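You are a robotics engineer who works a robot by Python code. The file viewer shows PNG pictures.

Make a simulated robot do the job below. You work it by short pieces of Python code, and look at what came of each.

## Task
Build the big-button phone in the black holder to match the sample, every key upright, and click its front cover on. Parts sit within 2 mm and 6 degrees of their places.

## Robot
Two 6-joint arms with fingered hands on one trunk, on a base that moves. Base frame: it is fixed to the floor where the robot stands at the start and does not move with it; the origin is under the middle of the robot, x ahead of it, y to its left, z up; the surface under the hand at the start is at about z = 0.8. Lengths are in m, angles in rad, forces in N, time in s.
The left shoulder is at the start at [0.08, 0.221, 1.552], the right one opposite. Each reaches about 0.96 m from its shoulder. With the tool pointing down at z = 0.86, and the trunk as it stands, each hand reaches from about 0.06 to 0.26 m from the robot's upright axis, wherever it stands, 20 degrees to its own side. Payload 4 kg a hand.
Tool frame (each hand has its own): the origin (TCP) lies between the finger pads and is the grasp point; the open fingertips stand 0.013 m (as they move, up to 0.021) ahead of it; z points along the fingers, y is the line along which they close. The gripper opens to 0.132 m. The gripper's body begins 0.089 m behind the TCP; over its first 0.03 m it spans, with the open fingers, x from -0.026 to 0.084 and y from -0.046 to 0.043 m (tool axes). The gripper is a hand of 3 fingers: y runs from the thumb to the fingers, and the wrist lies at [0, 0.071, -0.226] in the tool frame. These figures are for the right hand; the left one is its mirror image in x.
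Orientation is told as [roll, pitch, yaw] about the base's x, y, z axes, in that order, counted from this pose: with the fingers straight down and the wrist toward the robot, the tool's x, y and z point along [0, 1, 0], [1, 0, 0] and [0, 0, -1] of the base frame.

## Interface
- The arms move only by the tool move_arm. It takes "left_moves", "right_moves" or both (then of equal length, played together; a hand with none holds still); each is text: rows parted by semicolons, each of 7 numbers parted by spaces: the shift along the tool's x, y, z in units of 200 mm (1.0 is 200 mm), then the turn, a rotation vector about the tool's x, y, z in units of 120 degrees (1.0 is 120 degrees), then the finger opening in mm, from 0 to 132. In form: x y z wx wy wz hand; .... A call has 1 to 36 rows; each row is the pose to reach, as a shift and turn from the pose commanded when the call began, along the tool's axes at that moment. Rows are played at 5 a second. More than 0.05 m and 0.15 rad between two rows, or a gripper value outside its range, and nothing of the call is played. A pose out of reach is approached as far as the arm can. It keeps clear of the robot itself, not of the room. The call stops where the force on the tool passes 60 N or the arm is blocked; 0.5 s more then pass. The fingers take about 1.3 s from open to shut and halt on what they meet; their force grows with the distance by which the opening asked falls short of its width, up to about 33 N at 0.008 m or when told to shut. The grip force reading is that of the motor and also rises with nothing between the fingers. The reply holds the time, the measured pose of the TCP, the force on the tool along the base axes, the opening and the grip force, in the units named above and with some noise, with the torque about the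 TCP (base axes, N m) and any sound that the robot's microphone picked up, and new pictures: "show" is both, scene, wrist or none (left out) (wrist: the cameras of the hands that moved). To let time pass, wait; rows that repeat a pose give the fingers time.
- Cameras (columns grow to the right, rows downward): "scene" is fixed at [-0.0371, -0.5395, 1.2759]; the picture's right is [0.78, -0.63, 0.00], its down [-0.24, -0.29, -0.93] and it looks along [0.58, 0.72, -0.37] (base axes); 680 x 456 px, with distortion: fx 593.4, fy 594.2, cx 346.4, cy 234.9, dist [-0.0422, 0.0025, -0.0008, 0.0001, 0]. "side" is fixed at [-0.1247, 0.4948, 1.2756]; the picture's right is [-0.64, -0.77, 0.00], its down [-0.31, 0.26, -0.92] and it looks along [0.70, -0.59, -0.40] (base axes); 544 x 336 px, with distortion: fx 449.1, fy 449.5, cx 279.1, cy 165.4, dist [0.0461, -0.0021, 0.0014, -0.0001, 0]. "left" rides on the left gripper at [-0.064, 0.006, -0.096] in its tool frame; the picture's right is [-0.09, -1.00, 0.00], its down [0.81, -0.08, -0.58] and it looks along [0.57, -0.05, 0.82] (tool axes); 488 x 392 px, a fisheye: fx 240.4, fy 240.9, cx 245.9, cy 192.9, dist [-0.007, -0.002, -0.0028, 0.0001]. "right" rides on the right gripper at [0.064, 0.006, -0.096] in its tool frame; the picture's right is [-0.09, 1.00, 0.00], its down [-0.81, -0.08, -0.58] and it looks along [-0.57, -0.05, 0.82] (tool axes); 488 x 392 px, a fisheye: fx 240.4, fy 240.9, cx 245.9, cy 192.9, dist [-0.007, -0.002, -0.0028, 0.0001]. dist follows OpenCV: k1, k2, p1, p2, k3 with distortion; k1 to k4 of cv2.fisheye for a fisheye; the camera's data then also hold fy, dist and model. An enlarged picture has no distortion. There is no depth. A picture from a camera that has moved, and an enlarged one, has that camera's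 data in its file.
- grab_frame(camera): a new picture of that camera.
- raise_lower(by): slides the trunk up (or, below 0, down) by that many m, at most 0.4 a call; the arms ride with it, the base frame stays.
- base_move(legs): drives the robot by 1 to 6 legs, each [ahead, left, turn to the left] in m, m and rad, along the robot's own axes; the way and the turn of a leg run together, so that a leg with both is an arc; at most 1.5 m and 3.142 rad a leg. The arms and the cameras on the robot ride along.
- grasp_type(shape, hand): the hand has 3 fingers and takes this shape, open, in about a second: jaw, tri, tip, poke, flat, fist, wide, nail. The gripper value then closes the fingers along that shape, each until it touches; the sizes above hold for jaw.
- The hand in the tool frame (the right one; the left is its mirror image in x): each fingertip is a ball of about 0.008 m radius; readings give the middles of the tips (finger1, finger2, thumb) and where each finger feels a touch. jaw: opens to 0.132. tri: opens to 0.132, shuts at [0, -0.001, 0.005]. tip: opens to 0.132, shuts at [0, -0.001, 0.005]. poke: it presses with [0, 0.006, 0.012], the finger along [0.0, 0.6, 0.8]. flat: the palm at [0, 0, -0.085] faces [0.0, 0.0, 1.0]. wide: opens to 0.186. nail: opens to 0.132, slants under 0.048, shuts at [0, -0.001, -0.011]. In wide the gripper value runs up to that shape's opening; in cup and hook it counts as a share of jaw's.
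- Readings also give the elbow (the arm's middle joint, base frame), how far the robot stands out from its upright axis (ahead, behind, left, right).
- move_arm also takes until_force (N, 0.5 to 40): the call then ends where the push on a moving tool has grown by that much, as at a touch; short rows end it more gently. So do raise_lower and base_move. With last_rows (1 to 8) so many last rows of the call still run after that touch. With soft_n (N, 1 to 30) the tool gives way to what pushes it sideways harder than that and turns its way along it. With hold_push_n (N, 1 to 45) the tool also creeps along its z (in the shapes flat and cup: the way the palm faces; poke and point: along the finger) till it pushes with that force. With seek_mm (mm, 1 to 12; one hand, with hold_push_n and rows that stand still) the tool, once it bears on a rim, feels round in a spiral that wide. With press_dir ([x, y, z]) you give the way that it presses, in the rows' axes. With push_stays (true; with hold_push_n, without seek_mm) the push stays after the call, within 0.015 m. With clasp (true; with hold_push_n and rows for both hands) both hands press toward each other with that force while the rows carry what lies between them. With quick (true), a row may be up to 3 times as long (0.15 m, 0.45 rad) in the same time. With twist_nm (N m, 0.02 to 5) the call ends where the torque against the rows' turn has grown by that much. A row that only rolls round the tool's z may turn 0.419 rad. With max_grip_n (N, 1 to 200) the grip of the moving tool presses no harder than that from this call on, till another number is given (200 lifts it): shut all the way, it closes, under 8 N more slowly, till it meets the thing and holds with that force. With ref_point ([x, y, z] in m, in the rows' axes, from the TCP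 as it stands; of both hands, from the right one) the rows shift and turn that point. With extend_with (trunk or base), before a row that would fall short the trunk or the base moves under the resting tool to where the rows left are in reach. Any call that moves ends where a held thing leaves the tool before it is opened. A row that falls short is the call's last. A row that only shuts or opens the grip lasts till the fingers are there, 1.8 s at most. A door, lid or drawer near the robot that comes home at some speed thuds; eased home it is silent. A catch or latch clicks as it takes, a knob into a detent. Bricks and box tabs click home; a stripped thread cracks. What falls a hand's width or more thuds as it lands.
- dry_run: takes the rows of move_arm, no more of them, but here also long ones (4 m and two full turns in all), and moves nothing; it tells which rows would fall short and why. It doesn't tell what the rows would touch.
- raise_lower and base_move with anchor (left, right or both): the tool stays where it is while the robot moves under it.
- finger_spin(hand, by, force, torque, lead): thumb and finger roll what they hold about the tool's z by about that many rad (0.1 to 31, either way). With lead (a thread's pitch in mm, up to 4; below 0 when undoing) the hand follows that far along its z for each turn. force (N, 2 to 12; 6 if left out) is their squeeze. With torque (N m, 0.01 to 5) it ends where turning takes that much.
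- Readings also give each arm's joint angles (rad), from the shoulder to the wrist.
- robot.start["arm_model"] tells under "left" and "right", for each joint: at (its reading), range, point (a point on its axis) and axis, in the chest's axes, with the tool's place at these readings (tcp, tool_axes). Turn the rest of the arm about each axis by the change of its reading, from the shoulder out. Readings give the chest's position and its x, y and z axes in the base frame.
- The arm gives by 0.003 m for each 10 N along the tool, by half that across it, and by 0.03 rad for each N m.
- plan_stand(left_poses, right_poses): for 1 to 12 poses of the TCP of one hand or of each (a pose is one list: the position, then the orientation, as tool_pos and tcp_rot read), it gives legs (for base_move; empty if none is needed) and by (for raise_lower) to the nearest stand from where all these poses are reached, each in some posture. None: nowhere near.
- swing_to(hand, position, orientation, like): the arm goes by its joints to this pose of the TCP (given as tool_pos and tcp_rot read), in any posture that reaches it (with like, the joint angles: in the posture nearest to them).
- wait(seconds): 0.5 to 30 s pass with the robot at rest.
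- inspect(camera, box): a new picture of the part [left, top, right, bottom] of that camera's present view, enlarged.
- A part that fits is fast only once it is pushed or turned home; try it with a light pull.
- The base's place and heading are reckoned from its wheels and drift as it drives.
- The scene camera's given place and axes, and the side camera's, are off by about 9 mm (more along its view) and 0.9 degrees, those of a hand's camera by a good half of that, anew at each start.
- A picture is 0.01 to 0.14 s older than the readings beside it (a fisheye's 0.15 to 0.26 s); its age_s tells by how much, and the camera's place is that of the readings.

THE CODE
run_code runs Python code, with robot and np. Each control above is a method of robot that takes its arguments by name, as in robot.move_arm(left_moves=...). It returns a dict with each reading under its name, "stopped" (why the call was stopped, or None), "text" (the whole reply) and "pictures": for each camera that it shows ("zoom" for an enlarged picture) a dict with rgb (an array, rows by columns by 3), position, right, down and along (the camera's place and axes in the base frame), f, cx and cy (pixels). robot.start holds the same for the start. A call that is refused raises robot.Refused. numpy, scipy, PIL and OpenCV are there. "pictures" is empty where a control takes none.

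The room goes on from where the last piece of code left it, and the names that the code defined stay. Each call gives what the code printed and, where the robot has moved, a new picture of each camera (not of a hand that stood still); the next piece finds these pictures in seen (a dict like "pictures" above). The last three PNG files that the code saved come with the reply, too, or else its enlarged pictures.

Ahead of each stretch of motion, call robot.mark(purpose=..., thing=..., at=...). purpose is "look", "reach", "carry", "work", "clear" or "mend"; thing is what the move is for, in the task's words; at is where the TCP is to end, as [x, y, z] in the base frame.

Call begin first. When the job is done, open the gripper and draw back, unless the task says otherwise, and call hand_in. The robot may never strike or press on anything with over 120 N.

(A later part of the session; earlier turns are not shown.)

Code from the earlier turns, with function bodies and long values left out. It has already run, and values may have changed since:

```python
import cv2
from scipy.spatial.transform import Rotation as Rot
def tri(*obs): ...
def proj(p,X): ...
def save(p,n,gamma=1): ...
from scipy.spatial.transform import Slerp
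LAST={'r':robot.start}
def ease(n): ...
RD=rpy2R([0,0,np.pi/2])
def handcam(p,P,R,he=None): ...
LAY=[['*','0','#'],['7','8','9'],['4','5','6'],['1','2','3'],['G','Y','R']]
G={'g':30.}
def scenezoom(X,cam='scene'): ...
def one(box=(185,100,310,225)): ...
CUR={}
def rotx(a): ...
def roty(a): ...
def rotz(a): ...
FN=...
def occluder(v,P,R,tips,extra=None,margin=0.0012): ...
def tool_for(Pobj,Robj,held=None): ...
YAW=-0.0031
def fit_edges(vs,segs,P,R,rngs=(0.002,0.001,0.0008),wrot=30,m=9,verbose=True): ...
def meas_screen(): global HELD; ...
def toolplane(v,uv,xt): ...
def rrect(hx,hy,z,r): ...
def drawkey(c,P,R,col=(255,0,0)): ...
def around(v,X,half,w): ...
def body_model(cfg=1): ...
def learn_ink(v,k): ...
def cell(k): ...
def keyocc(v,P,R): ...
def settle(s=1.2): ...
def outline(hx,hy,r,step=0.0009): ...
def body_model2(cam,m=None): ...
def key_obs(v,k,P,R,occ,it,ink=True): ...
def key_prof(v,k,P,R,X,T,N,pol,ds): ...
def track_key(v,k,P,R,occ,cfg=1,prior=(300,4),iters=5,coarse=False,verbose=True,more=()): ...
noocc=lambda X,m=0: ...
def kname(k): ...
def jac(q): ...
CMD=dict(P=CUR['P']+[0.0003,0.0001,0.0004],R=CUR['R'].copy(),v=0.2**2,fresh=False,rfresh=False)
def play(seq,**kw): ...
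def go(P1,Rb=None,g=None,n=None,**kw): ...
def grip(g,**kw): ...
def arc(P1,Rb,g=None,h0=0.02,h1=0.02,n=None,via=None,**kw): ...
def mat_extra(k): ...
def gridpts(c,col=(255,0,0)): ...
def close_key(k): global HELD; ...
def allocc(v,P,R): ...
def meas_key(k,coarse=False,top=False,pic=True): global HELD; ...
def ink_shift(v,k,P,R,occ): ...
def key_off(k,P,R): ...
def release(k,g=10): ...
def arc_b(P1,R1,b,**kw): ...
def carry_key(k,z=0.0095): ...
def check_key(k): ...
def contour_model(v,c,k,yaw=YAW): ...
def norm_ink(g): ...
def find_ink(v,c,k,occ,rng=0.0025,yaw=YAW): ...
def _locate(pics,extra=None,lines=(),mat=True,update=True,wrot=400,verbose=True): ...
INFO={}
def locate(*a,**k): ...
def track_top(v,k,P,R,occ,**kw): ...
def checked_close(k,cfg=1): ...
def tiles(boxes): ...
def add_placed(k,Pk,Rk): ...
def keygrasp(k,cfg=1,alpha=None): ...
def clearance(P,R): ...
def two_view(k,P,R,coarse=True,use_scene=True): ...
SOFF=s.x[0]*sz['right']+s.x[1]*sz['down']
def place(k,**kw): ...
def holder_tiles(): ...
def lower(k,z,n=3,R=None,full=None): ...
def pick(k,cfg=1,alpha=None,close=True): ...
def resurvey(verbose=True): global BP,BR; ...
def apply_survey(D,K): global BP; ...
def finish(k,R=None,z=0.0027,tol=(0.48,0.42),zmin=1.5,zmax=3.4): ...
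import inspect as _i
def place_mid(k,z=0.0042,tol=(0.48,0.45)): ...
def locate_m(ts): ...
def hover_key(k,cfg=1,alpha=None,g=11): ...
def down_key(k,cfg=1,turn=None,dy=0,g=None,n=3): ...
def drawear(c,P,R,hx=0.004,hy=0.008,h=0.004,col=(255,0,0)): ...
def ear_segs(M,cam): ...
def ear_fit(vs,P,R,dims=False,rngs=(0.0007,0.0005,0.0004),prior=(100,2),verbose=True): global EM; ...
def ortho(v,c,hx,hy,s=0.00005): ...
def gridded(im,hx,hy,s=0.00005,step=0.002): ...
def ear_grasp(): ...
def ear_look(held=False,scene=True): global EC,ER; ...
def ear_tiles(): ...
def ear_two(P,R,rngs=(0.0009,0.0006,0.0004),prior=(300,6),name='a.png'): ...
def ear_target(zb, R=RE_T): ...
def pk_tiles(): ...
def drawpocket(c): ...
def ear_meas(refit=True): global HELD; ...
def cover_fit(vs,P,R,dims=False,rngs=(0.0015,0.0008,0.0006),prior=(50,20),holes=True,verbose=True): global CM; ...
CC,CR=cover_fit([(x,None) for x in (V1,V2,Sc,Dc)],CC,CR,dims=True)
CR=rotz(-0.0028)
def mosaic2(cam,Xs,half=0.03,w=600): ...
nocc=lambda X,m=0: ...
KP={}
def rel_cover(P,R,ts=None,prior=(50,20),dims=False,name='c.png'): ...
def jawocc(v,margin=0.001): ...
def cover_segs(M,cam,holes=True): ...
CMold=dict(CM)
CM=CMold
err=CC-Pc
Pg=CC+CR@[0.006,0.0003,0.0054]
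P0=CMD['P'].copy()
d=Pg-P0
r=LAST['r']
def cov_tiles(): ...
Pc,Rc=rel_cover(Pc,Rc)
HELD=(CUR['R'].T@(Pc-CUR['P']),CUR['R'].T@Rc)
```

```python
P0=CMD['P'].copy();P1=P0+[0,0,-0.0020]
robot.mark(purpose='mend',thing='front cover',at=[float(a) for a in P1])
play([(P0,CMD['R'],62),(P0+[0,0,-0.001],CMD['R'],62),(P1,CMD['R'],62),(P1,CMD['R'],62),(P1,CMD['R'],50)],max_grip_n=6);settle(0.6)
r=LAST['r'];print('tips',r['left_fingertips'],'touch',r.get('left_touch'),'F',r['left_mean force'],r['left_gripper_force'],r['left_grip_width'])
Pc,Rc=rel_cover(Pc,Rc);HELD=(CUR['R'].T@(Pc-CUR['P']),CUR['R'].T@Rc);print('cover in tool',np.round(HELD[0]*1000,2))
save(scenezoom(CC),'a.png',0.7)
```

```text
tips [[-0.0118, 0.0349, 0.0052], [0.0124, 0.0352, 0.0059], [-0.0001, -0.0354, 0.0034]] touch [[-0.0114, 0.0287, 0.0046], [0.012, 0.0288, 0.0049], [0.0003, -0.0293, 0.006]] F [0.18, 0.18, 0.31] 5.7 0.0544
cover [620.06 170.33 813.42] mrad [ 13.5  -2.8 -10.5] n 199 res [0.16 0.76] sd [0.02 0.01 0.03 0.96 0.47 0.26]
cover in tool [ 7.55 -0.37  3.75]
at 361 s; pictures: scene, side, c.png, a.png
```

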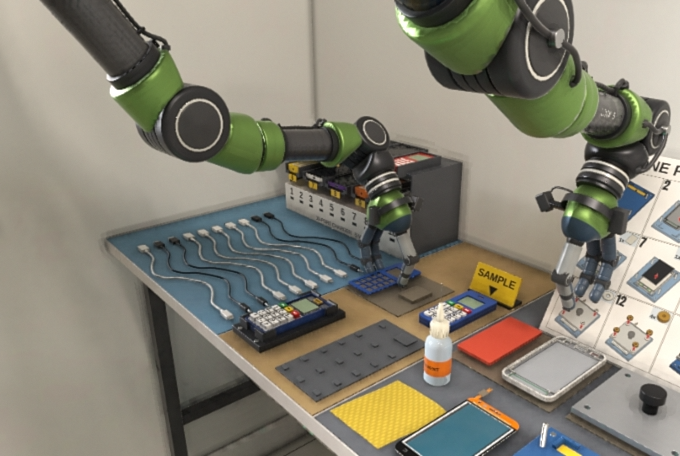

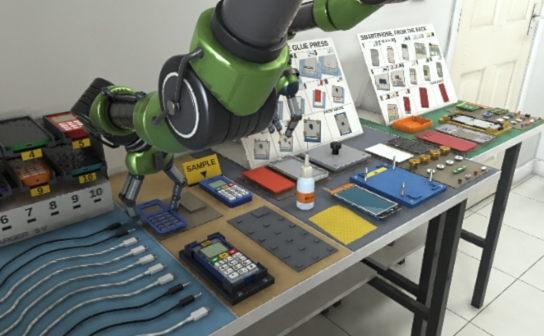

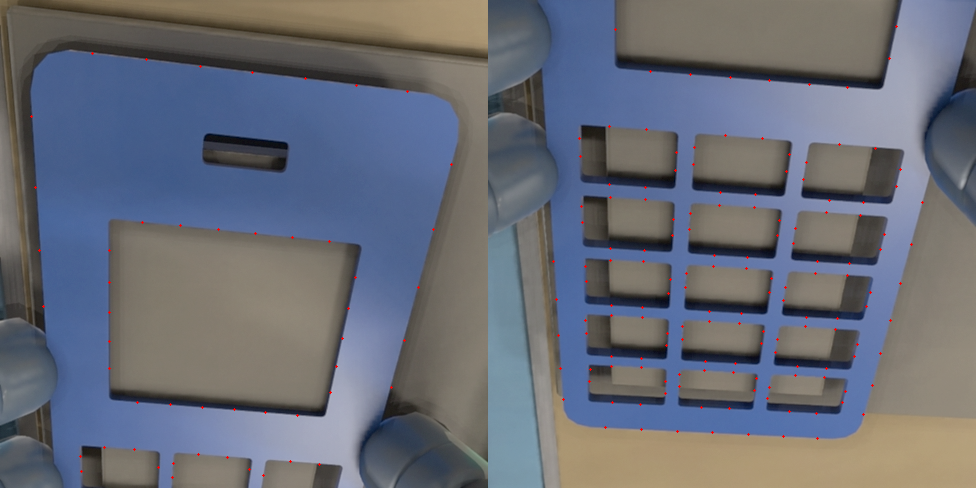

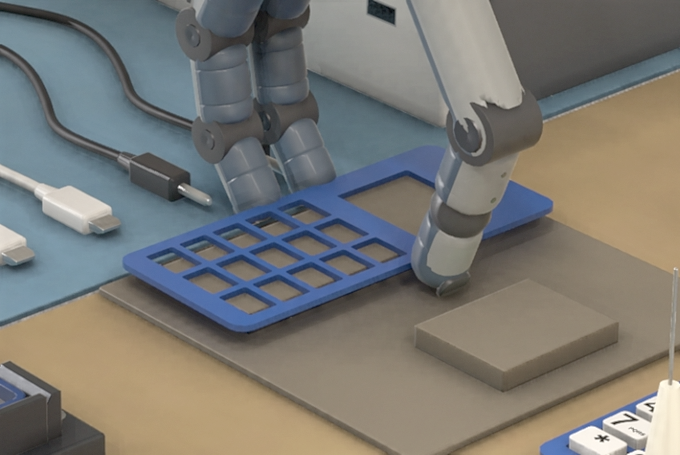

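```python
CT=np.array([0.38193+0.02600,0.16135,0.8278]);RT=rotz(YAW)
Pt,Rt=tool_for(CT+[0,0,0.0105],RT);print(Pt,Rot.from_matrix(Rt@RD.T).as_rotvec()*1000)
robot.mark(purpose='carry',thing='front cover',at=[float(a) for a in Pt-[0,0,0.0105]])
arc(Pt,Rt,h0=0.045,h1=0.028,n=16);settle()
r=LAST['r'];print('touch',r.get('left_touch'),'F',r['left_mean force'],r['left_gripper_force'],r['left_grip_width'])
Pc,Rc=rel_cover(CUR['P']+CUR['R']@HELD[0],CUR['R']@HELD[1]);print('cover in tool',np.round(CUR['R'].T@(Pc-CUR['P'])*1000,2))
save(scenezoom(CT),'a.png',0.7)
```

```text
[0.4155 0.1618 0.842 ] [-13.4646   2.7874   4.5564]
t: 362.8
left_tool_pos: [0.5355, 0.1662, 0.8634]
left_tcp_rot: [0.004, 0.011, 1.572]
left_wrist_force: [-0.2, -0.7, -0.3]
left_torque: [-0.01, 0.04, 0.04]
left_grip_width: 0.0499
left_gripper_force: 0.1
left_shape: jaw
left_fingertips: [[-0.0119, 0.033, 0.0056], [0.0116, 0.0331, 0.0055], [-0.001, -0.0344, 0.0043]]
left_joint angles: [0.042, 0.194, 0.0, 1.515, 0.717, -1.7, 1.628]
left_elbow: [0.1894, 0.2235, 1.0813]
right_tool_pos: [0.6584, -0.1777, 0.9006]
right_tcp_rot: [0.001, 0.003, -0.001]
right_wrist_force: [0.0, 0.5, -0.3]
right_torque: [-0.01, -0.03, -0.01]
right_grip_width: 0.0315
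right_gripper_force: 0.1
right_shape: jaw
right_fingertips: [[0.0118, 0.023, 0.0039], [-0.0115, 0.0233, 0.005], [-0.0007, -0.0237, 0.0039]]
right_joint angles: [-0.066, 0.946, 0.0, 0.368, 0.047, -2.009, 0.07]
right_elbow: [0.4033, -0.1994, 1.252]
left joints allow a turn about the tool's z of: [0.524, -1.222]
trunk travel left (down, up): [-0.694, 0.146]
robot x, y, heading: [0.002, 0.0017, -0.003]
stands out: [0.787, 0.29, 0.296, 0.297]
chest position: [0.0058, 0.0015, 1.4406]
chest axes: [[1.0, 0.0, -0.0038], [0.0, 1.0, -0.0001], [0.0038, 0.0001, 1.0]]
stopped in row 10 (left hand): the held thing left the tool; the commanded pose is now the measured one
touch None F [0.13, -0.26, -0.05] 0.0 0.0501
cover [523.7  164.85 857.63] mrad [-44.9   1.8   3.4] n 46 res [0.71 2.66] sd [0.11 0.05 0.14 3.53 2.14 1.37]
cover in tool [10.68 -1.05  5.4 ]
at 364 s; pictures: scene, left, side, c.png, a.png
```

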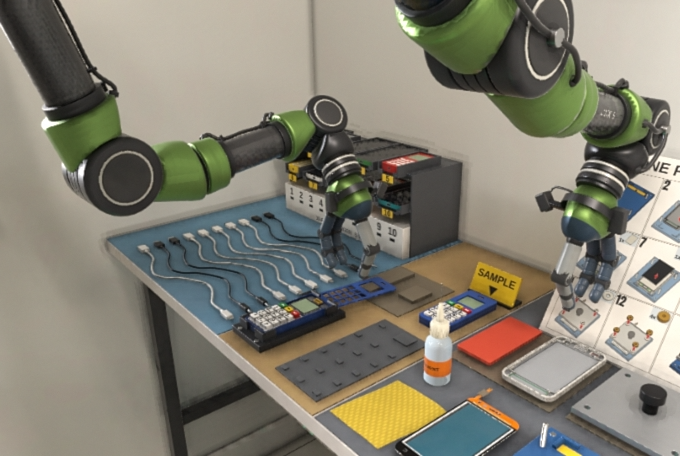

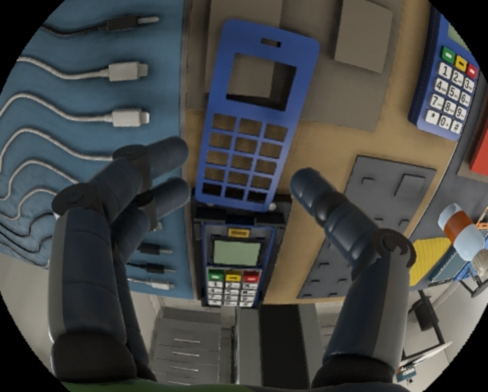

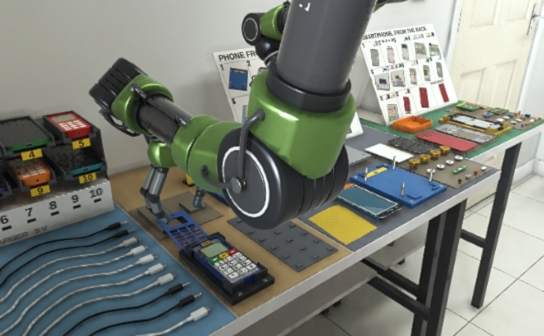

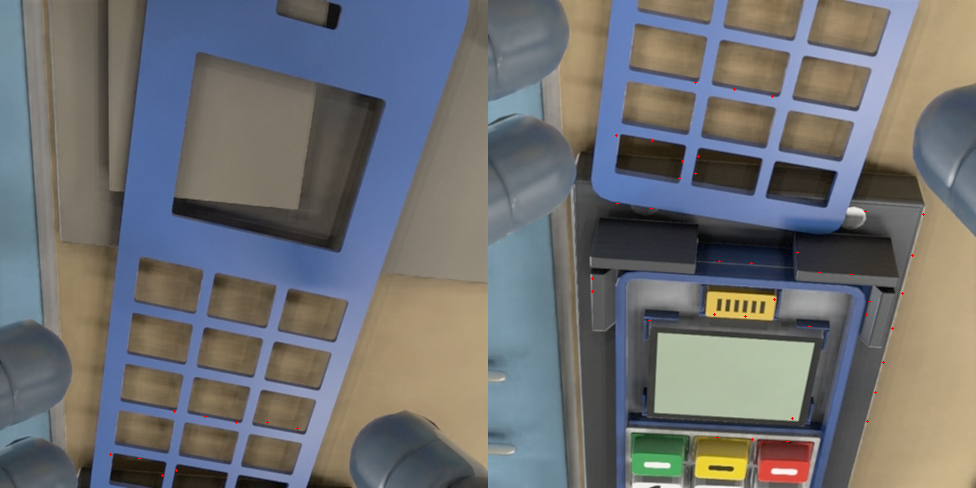

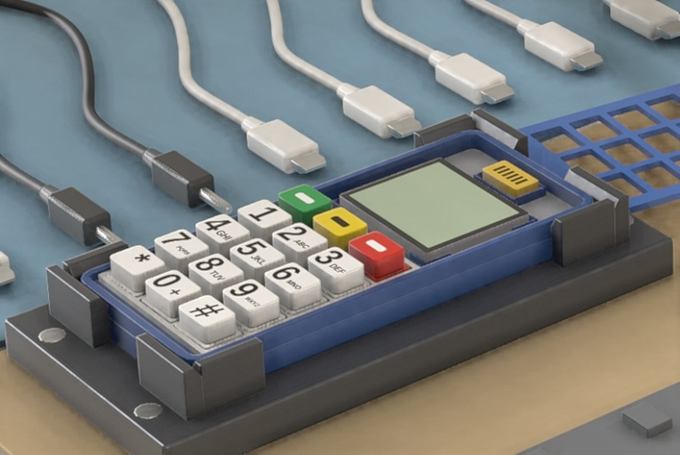

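```python
def key_check():
    sA=dict(scenezoom(np.array([0.382,0.161,0.83])));sA['position']=sA['position']+SOFF
    dA=scenezoom(np.array([0.382,0.161,0.83]),'side');out={}
    for row in LAY[::-1]:
        s=''
        for k in row:
            c=cell(k)[0];u1=find_ink(sA,c,k,nocc,0.002);u2=find_ink(dA,c,k,nocc,0.002)
            if u1 is None or u2 is None: s+=' %s: -- (%s,%s)'%(k,u1 is not None,u2 is not None);continue
            X,e=tri((sA,u1),(dA,u2));out[k]=X;s+='  %s: %s'%(k,np.round((X-KP[k])*1000,2))
        print(s)
    return out
key_check()
ts=[one((175,225,275,325)),one((395,40,488,145)),one((330,140,450,260)),one((290,210,380,310))]
locate(ts,lines=('mat',))
C1=np.array([0.545,0.165,0.815]);sC=dict(scenezoom(C1));sC['position']=sC['position']+SOFF;dC=scenezoom(C1,'side')
tv=[handcam(p,CUR['P'],CUR['R']) for p in (one((195,10,335,150)),one((180,90,310,220)))]
save(np.hstack([sC['rgb'][:336],dC['rgb']]),'a.png',0.7)
save(np.hstack([gridded(ortho(v,C1,0.08,0.05,0.0002),0.08,0.05,0.0002,0.01) for v in tv+[sC]]),'b.png')
```

```text
G: [-0.  0.  0.]  Y: [ 0.01  0.01 -0.01]  R: [-0. -0.  0.]
  1: [-0. -0.  0.]  2: [ 0. -0. -0.]  3: [-0.  0.  0.]
  4: [0. 0. 0.]  5: [ 0. -0.  0.]  6: [ 0. -0. -0.]
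  7: [ 0. -0. -0.]  8: [ 0.  0. -0.]  9: [-0.  0.  0.]
  *: [-0. -0. -0.]  0: [ 0. -0. -0.]  #: [ 0.  0. -0.]
Traceback (most recent call last):
  File "code141", line 14, in <module>
    locate(ts,lines=('mat',))
    ~~~~~~^^^^^^^^^^^^^^^^^^^
  File "code84", line 66, in locate
    P,R=_locate(*a,**k);e=P-CMD['P'];er=Rot.from_matrix(R@CMD['R'].T).as_rotvec()
        ~~~~~~~^^^^^^^^
  File "code84", line 61, in _locate
    assert len(po)+len(lo)>=4 and np.linalg.norm(P-Pr)<0.004 and np.abs(dr).max()<0.006 and sd.max()<0.2,'locate unreliable '+INFO['txt']
           ^^^^^^^^^^^^^^^^^^^^^^^^^^^^^^^^^^^^^^^^^^^^^^^^^^^^^^^^^^^^^^^^^^^^^^^^^^^^^^^^^^^^^^^^^^^^^
AssertionError: locate unreliable  e13 res [0.05 0.16] sd [0.38 0.38 0.47] drot [ 0. -0. -0.]
at 364 s; pictures: 1300_zoom.png, 1301_zoom.png, 1302_zoom.png
```

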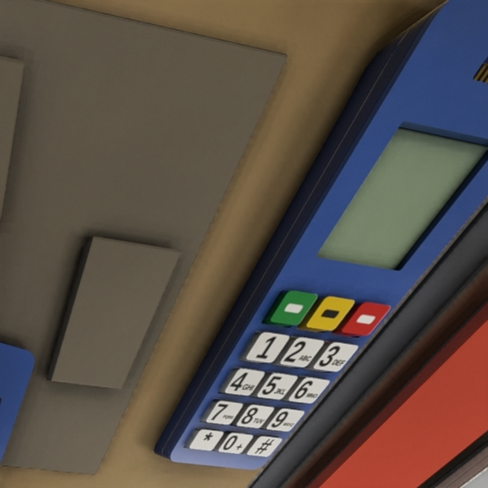

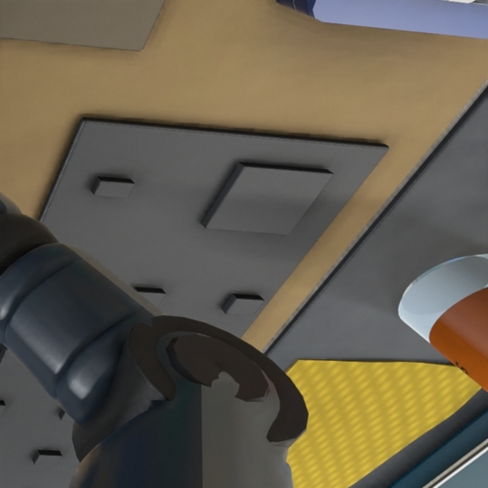

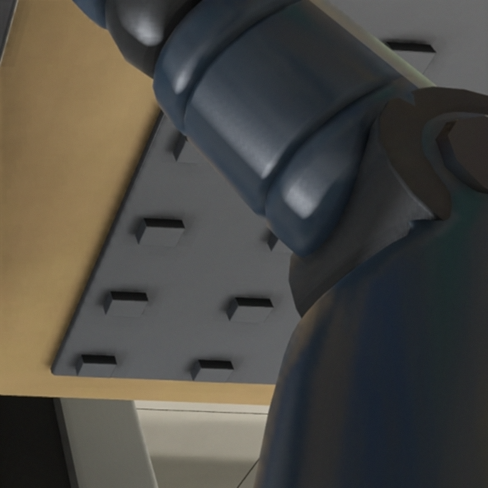

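```python
ts=[one((190,215,280,305)),one((330,140,450,260)),one((290,210,380,310))]
try: locate(ts,lines=('mat','scr'))
except AssertionError as e: print(e)
C1=np.array([0.545,0.165,0.815]);sC=dict(scenezoom(C1));sC['position']=sC['position']+SOFF;dC=scenezoom(C1,'side')
tv=[handcam(p,CUR['P'],CUR['R']) for p in (one((195,10,335,150)),one((180,90,310,220)))]
save(np.hstack([sC['rgb'][:333],dC['rgb'][:333]]),'a.png',0.7)
save(np.hstack([gridded(ortho(v,C1,0.08,0.05,0.0002),0.08,0.05,0.0002,0.01) for v in tv+[sC]]),'b.png')
```

```text
locate unreliable  e44 res [0.16 0.25] sd [0.24 0.12 0.22] drot [-1.  0.  0.]
at 364 s; pictures: a.png, b.png
```

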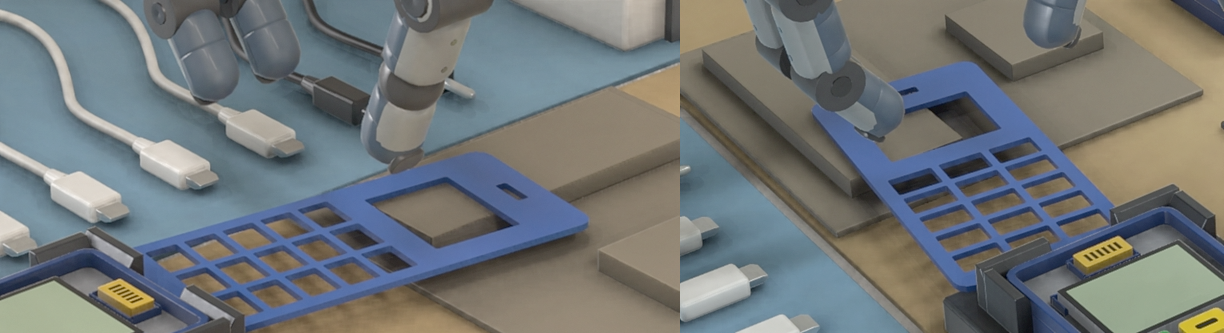

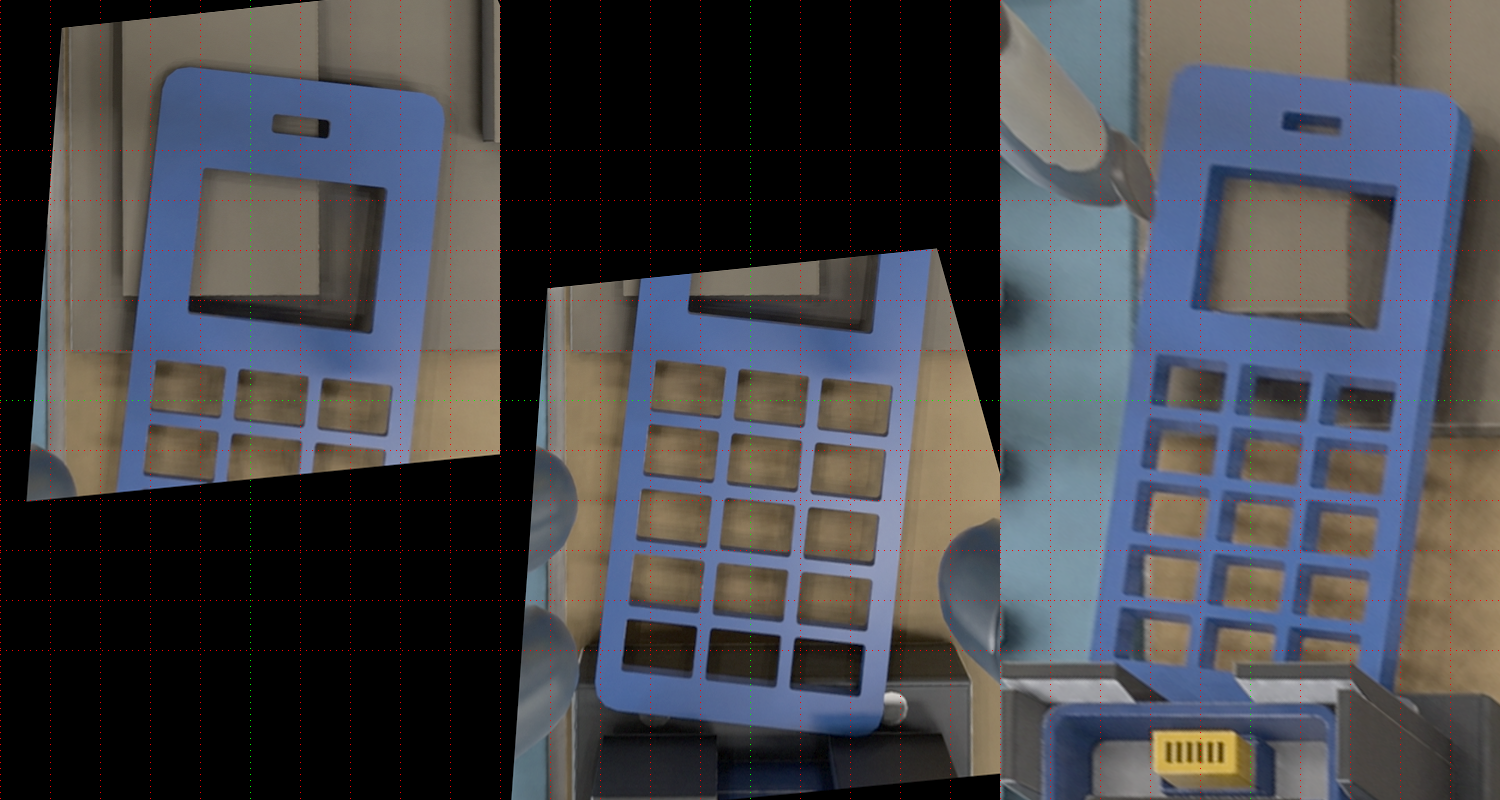

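```python
SDMAX={'v':0.3,'dist':0.2}
src=_i.getsource(_locate).replace("sd.max()<0.2","sd.max()<SDMAX['v']").replace("<0.2 and inview","<SDMAX['dist'] and inview").replace("occ=occluder(v,P,R,tips,extra(v,P,R) if extra else None)","occ=anyocc(v,P,R,tips,extra(v,P,R) if extra else None)")
def anyocc(v,P,R,tips,extra=None,margin=0.0012):
    if LAST['r']['left_shape']=='nail' and G['g']<30: return occluder(v,P,R,tips,extra,margin)
    pts=[];rad=[];nail=LAST['r']['left_shape']=='nail'
    for i,t in enumerate(np.array(tips)):
        sg=1 if i<2 else -1
        if nail: ch=[t,t+[0,0.026,-0.010],t+[0,0.040,-0.038]] if i<2 else [t,t+[0,-0.030,-0.042]]
        else: ch=[t,t+[0,0.011,-0.026],t+[0,0.016,-0.056]] if i<2 else [t,t+[0,-0.018,-0.05]]
        for a,b in zip(ch[:-1],ch[1:]):
            for s in np.linspace(0,1,8): pts.append(a+(b-a)*s);rad.append(0.0088+min(0.0045,np.linalg.norm(a+(b-a)*s-t)*0.13))
    W=P+np.array(pts)@R.T-v['position'];rad=np.array(rad)+margin
    def occ(X,m=0):
        d=X-v['position'];d=d/np.linalg.norm(d)
        if (np.linalg.norm(np.cross(W,d),axis=1)<rad+m).any(): return True
        return extra(X,m) if extra else False
    return occ
def jawocc(v,margin=0.001): return anyocc(v,CUR['P'],CUR['R'],LAST['r']['left_fingertips'],None,margin)
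exec(src)
SDMAX['dist']=0.27
ts=[one((190,215,280,305)),one((330,140,450,260)),one((290,210,380,310)),one((405,45,488,135))]
locate(ts,lines=('mat','scr'))
tv=[handcam(p,CUR['P'],CUR['R']) for p in (one((195,10,335,150)),one((180,90,310,220)))]
C1=np.array([0.5455,0.1606,0.8147]);R1=rotz(np.radians(-6))@roty(0.025)
C1,R1=cover_fit([(v,jawocc(v)) for v in tv],C1,R1,rngs=(0.002,0.0012,0.0007),prior=(50,5))
holderocc=lambda X:X[0]<0.505
C2,R2=cover_fit([(v,jawocc(v)) for v in tv]+[(v,lambda X,o=jawocc(v):o(X) or holderocc(X)) for v in (sC,dC)],C1,R1,rngs=(0.0012,0.0007),prior=(50,5))
print(np.round((C2+np.array([[sx*0.065,sy*0.029,-0.002] for sx in(1,-1) for sy in(1,-1)])@R2.T)*1000,1))
```

```text
t 364.0 loc e [ 1.03 -0.26  1.55] [-3. -7. -3.] #,*,0,1,2,3,4,5,6,7,8,9,G,R,Y e42 res [0.17 0.43] sd [0.1  0.08 0.07] drot [-2. -5.  1.]
cover [546.19 160.2  815.21] mrad [   1.4   16.  -116.5] n 240 res [0.27 0.82] sd [0.02 0.01 0.04 2.15 1.23 0.43]
cover [546.18 160.24 815.14] mrad [  -0.7   16.1 -116.7] n 509 res [0.34 1.16] sd [0.01 0.01 0.01 0.71 0.46 0.34]
[[614.1 181.5 812.1]
 [607.3 123.9 812.1]
 [485.  196.6 814.1]
 [478.2 139.  814.2]]
at 364 s; pictures: 1313_zoom.png, 1314_zoom.png, 1315_zoom.png
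```

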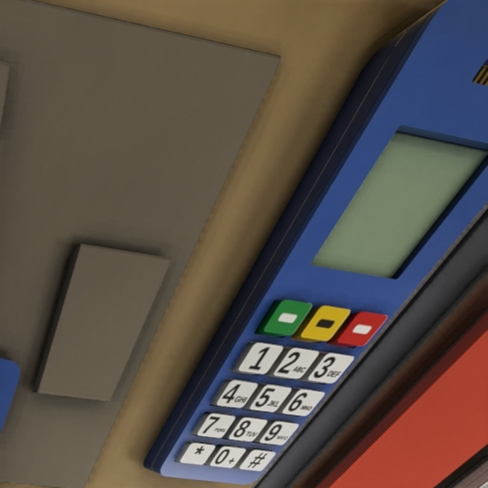

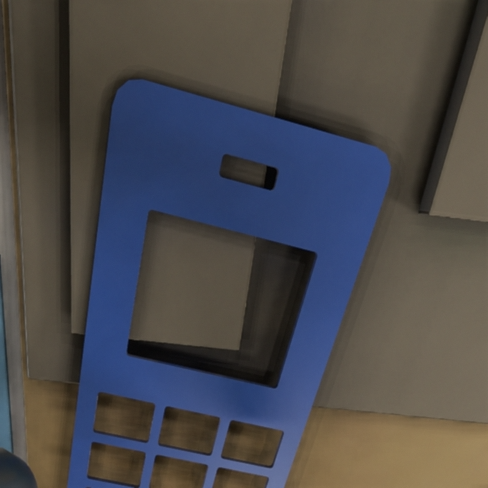

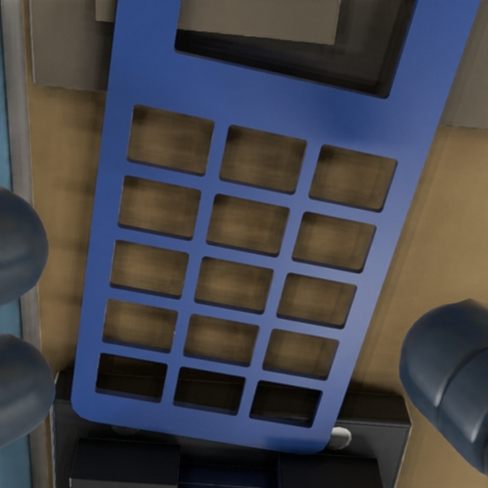

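```python
CC,CR=C2.copy(),R2.copy()
Rg=CR@RD;OFFC=np.array([0.006,-0.0025,-0.0052])   # cover's top centre in the tool frame
Pg=CC-Rg@OFFC;print(Pg)
robot.mark(purpose='mend',thing='front cover',at=[float(a) for a in Pg])
r=robot.grasp_type(shape='nail',hand='left');LAST['r']=r;G['g']=132
P0=CMD['P'].copy();P1=Pg+[0,0,0.010];sl=Slerp([0,1],Rot.from_matrix([CMD['R'],Rg]))
S=ease(9);gs=[112,92,72,56,48,48,48,48,48]
play([(P0+(P1-P0)*[min(1,1.3*s),min(1,1.3*s),s],sl(min(1,1.3*s)).as_matrix(),g) for s,g in zip(S,gs)]);settle()
T=[LAST['r']['left_fingertips']];W=[LAST['r']['left_grip_width']]
for i in range(3): settle(0.5);T.append(LAST['r']['left_fingertips']);W.append(LAST['r']['left_grip_width'])
print(np.round(np.mean(T,0)*1000,2),np.mean(W))
def cov_tiles(): return [one((175,40,325,190)),one((170,140,305,275))]
Pc,Rc=rel_cover(CC,CR);print('cover in tool',np.round(CUR['R'].T@(Pc-CUR['P'])*1000,2),np.round(Rot.from_matrix(Rc@CR.T).as_rotvec()*1000,1))
sz=scenezoom(CC+[0.006,0,0.008]);dz=scenezoom(CC+[0.006,0,0.008],'side');save(sz,'a.png',0.7);save(cv2.resize(dz['rgb'],None,fx=1.5,fy=1.5,interpolation=cv2.INTER_CUBIC),'b.png',0.7)
```

```text
[0.5523 0.162  0.8098]
[[-12.2  31.8 -11.5]
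 [ 11.2  32.5 -10.7]
 [  0.5 -32.7 -11.4]] 0.0482
cover [545.6  160.86 815.86] mrad [   4.3   19.5 -111.5] n 199 res [0.22 1.32] sd [0.02 0.01 0.03 1.1  0.55 0.36]
cover in tool [ 6.5  -1.94  4.09] [5.3 3.1 5.1]
at 370 s; pictures: scene, left, side, c.png, a.png, b.png
```

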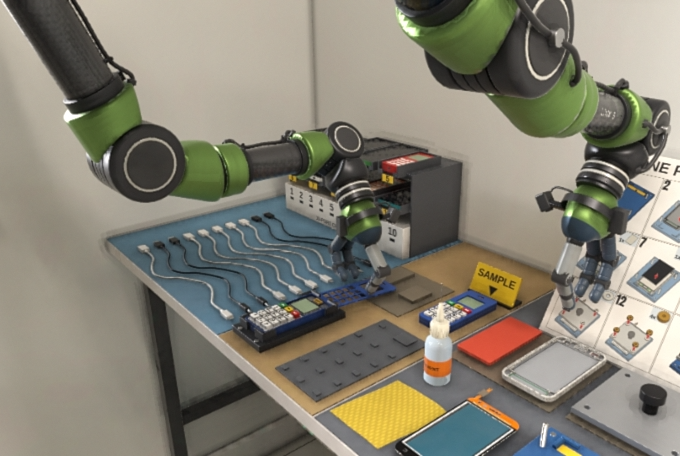

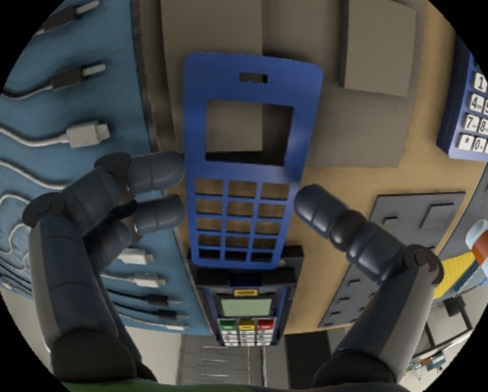

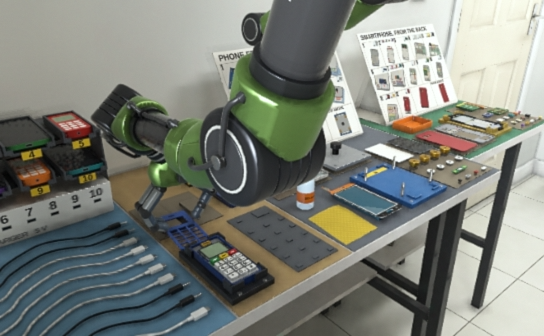

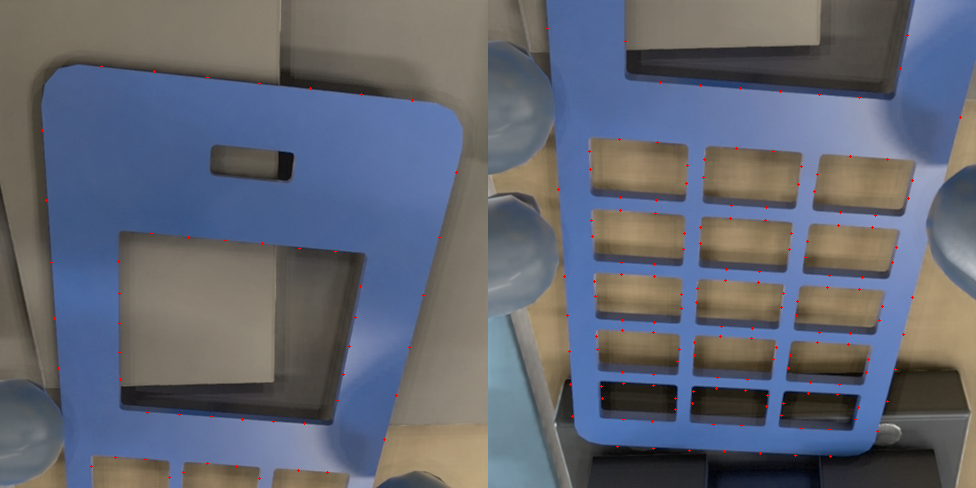

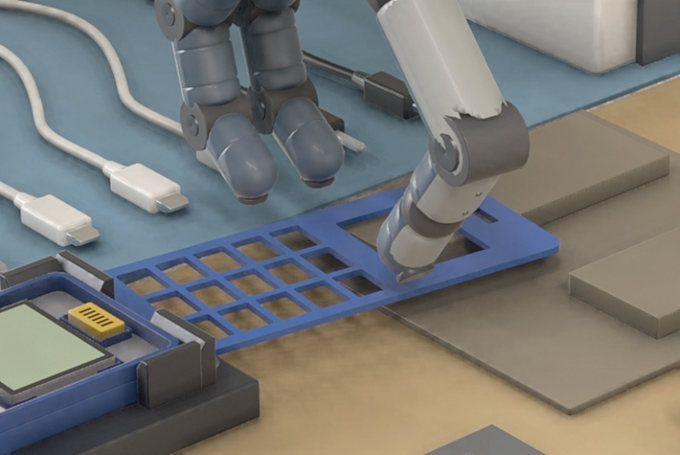

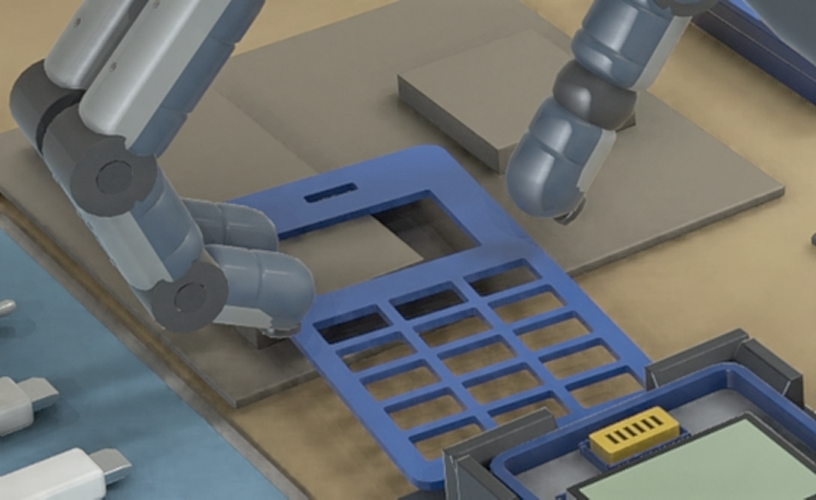

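```python
CM['t']=0.0019
# hand pose relative to the known cover pose
Tt=(CUR['R'].T@(Pc-CUR['P']),CUR['R'].T@Rc);Rh=CR@Tt[1].T;Ph=CC-Rh@Tt[0];print(Ph-CMD['P'])
szc=dict(sz);szc['position']=sz['position']+SOFF
def W_(t): return Ph+np.array(t,float)/1000@Rh.T
ims=[]
for v in (szc,dz):
    row=[]
    for c,edge in (((12,30,-6),[(8,27.3,-3.8),(16,27.3,-3.8)]),((-12,30,-6),[(-8,27.3,-3.8),(-16,27.3,-3.8)]),((0,-32,-6),[(4,-32.7,-1.6),(-4,-32.7,-1.6)])):
        cc=around(v,W_(c),0.014,450)
        cv2.polylines(cc['rgb'],[np.round(proj(cc,W_(edge))*8).astype(np.int32)],False,(255,0,0),1,cv2.LINE_AA,3)
        t=np.array([c[0],32.1 if c[1]>0 else -32.7,-11.2]);u=proj(cc,W_(t))[0];rad=0.008*cc['f']/((W_(t)-cc['position'])@cc['along'])
        cv2.circle(cc['rgb'],tuple(np.round(u*8).astype(int)),int(rad*8),(0,255,0),1,cv2.LINE_AA,3);row.append(cc['rgb'])
    ims.append(np.hstack(row))
save(np.vstack(ims),'a.png')
```

```text
[ 0.0006 -0.0006 -0.0007]
at 370 s; pictures: a.png
```

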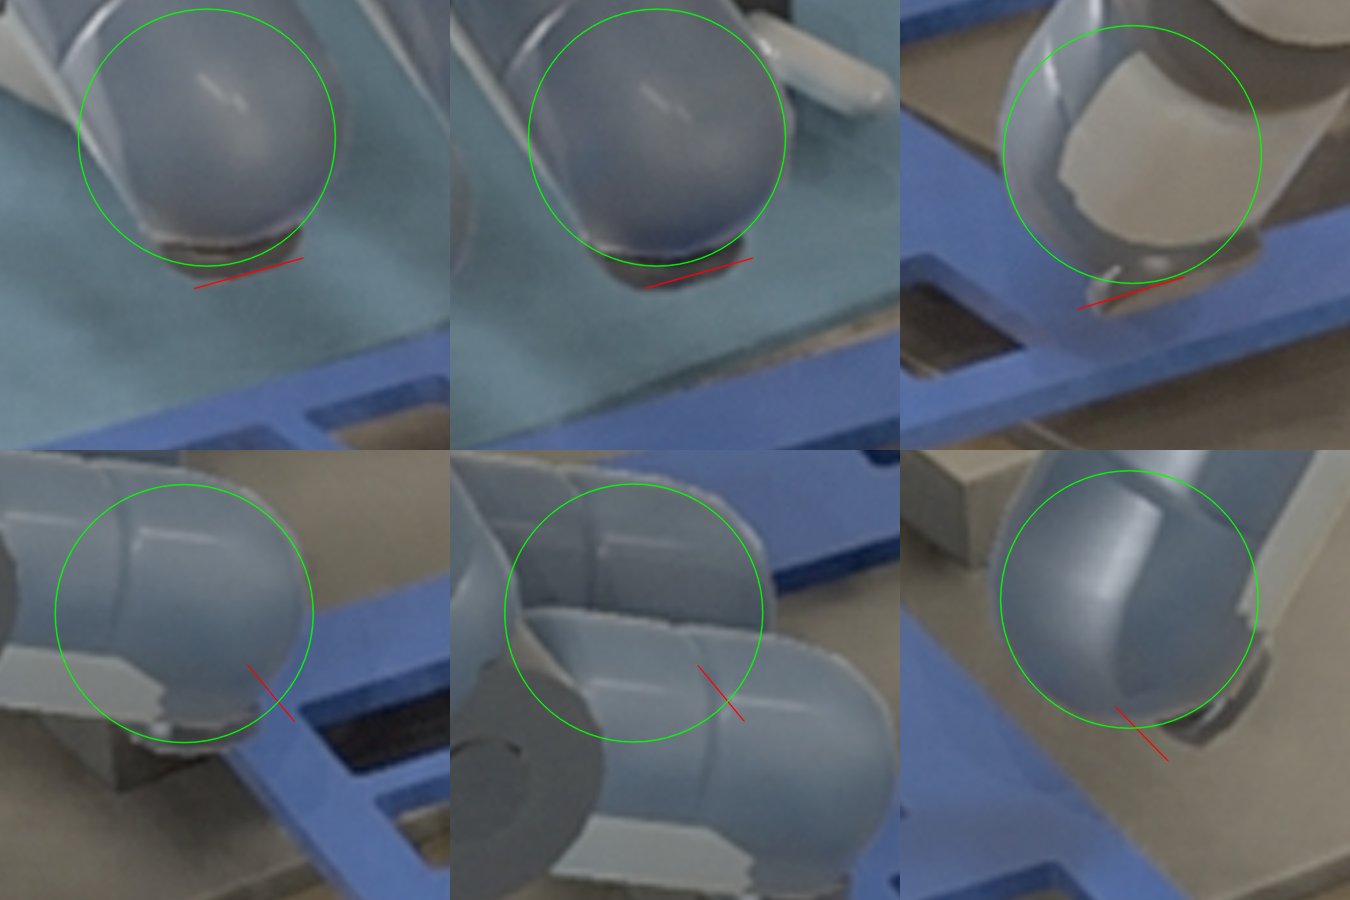

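```python
CMD['P']=Ph.copy();CUR['P']=Ph.copy();CMD['fresh']=False
dR=Rh@CMD['R'].T;CMD['R']=Rot.from_rotvec(0.5*Rot.from_matrix(dR).as_rotvec()).as_matrix()@CMD['R'];CUR['R']=Rh.copy()
Rg=CR@rotx(np.radians(-1.2))@RD;OFFC=np.array([0.006,-0.0026,-0.0048]);Pg=CC-Rg@OFFC
P0=CMD['P'].copy();d=Pg-P0;print(d*1000);sl=Slerp([0,1],Rot.from_matrix([CMD['R'],Rg]))
robot.mark(purpose='mend',thing='front cover',at=[float(a) for a in Pg])
play([(P0+d*[min(1,2.5*s),min(1,2.5*s),s],sl(min(1,2.5*s)).as_matrix(),48) for s in [0.15,0.4,0.65,0.85,1]],until_force=2.5);settle()
r=LAST['r'];print(r['left_mean force'],r.get('left_touch'))
Pc,Rc=rel_cover(CC,CR);Tt=(CUR['R'].T@(Pc-CUR['P']),CUR['R'].T@Rc)
print('cover in tool',np.round(Tt[0]*1000,2),'edges',np.round((Tt[0]+np.array([[-0.006,0.029,0],[-0.006,-0.029,0]])@Tt[1].T)*1000,2))
def edge_pics(Cc,Rc,name='a.png'):
    sz=dict(scenezoom(Cc+[0.006,0,0.002]));dz=scenezoom(Cc+[0.006,0,0.002],'side')
    save(np.vstack([np.hstack([around(v,Cc+Rc@[0.006,s*0.029,0.003],0.022,500)['rgb'] for s in(1,-1)]) for v in(sz,dz)]),name)
edge_pics(CC,CR)
```

```text
[-0.5639  0.632  -8.9464]
[0.0, -0.11, 0.3] None
cover [546.83 159.53 814.58] mrad [  -4.1   20.8 -110.8] n 182 res [0.17 1.41] sd [0.02 0.01 0.02 0.97 0.5  0.37]
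cover in tool [ 5.27 -3.22 -4.24] edges [[ 11.43  25.74  -4.76]
 [ 11.1  -32.25  -3.76]]
at 373 s; pictures: scene, left, side, c.png, a.png
```

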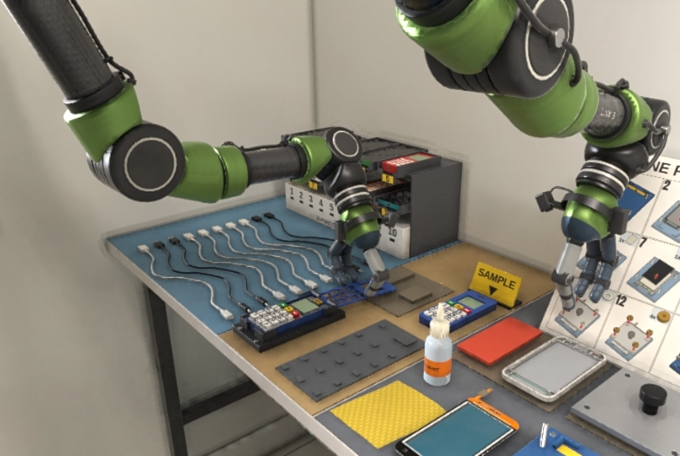

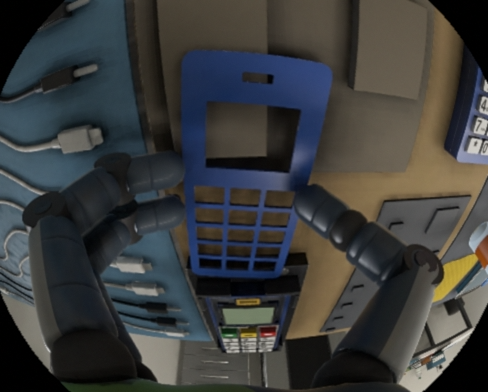

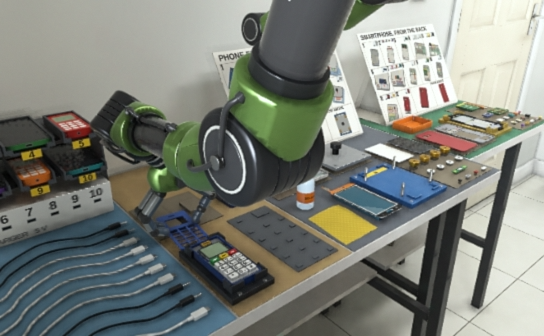

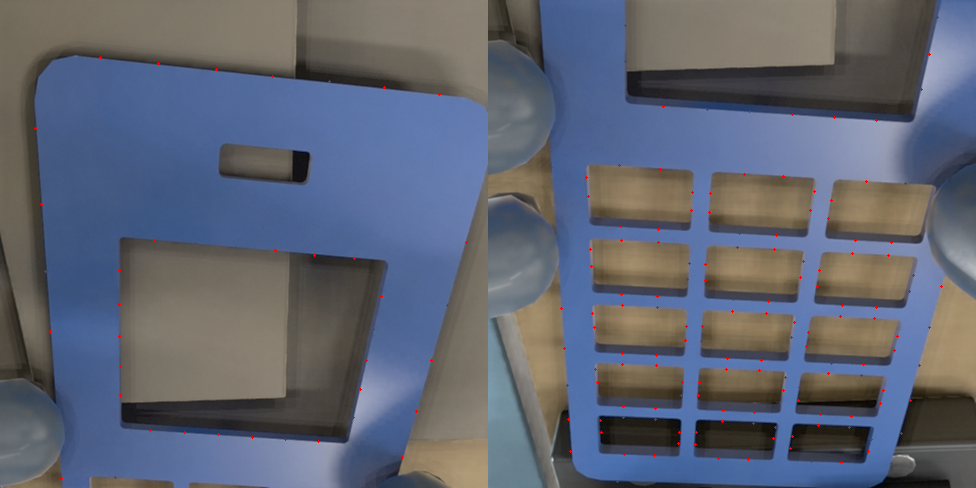

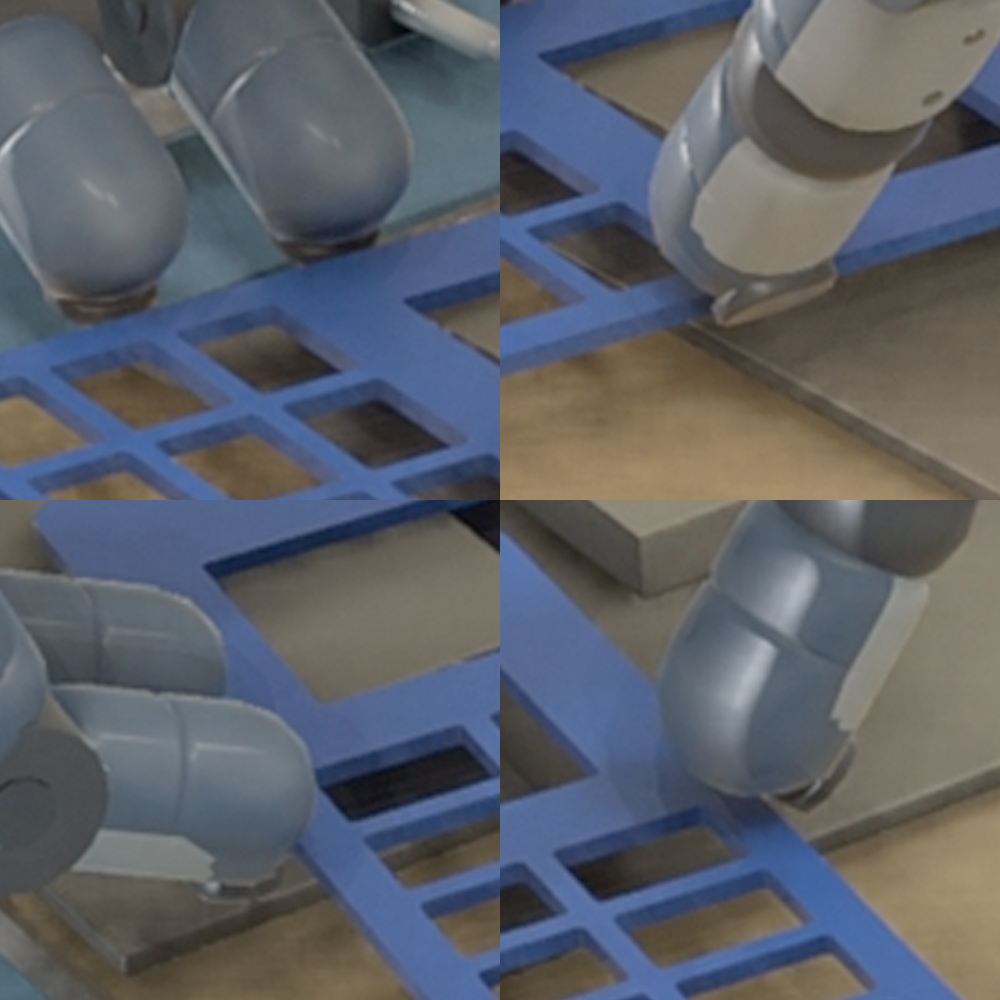

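```python
P1=CMD['P']+[0,-0.0003,-0.0009]
robot.mark(purpose='mend',thing='front cover',at=[float(a) for a in P1])
go(P1,n=1);settle(0.8)
r=LAST['r'];print(r['left_mean force'],r.get('left_touch'))
def cov_in_tool(Pc,Rc):
    Pc,Rc=rel_cover(Pc,Rc);Tt=(CUR['R'].T@(Pc-CUR['P']),CUR['R'].T@Rc)
    print('cover in tool',np.round(Tt[0]*1000,2),'edges',np.round((Tt[0]+np.array([[0.006,0.029,0],[0.006,-0.029,0]])@Tt[1].T)*1000,2).tolist());return Pc,Rc,Tt
Pc,Rc,Tt=cov_in_tool(Pc,Rc)
ez=(Tt[0]+np.array([[0.006,0.029,0],[0.006,-0.029,0]])@Tt[1].T)[:,2]*1000
assert ez[0]<-5.0 and ez[1]<-3.7
grip(36,max_grip_n=5);settle(0.6);r=LAST['r'];print('tips',r['left_fingertips'],'touch',r.get('left_touch'),'F',r['left_mean force'],r['left_gripper_force'],r['left_grip_width'])
Pc,Rc,Tt=cov_in_tool(Pc,Rc)
edge_pics(CC,CR)
```

```text
[-0.17, 0.11, 0.38] None
cover [546.55 159.79 814.52] mrad [   6.3   22.6 -110.7] n 179 res [0.17 1.39] sd [0.02 0.01 0.02 0.92 0.49 0.35]
cover in tool [ 5.62 -2.71 -5.09] edges [[-0.2, 26.32, -5.84], [-0.55, -31.66, -4.25]]
tips [[-0.0118, 0.0304, -0.0093], [0.0114, 0.0296, -0.0104], [0.0006, -0.0316, -0.0126]] touch [[-0.0125, 0.0257, -0.0024], [0.0094, 0.0262, -0.0028], [0.0027, -0.0323, -0.0017]] F [-0.52, 0.13, 0.73] 5.1 0.0449
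cover [546.69 159.34 814.23] mrad [  -7.    20.6 -105.5] n 178 res [0.17 1.4 ] sd [0.02 0.01 0.02 0.95 0.5  0.34]
cover in tool [ 5.42 -3.13 -4.79] edges [[-0.25, 25.93, -5.18], [-0.9, -32.06, -4.35]]
at 375 s; pictures: scene, left, side, c.png, a.png
```

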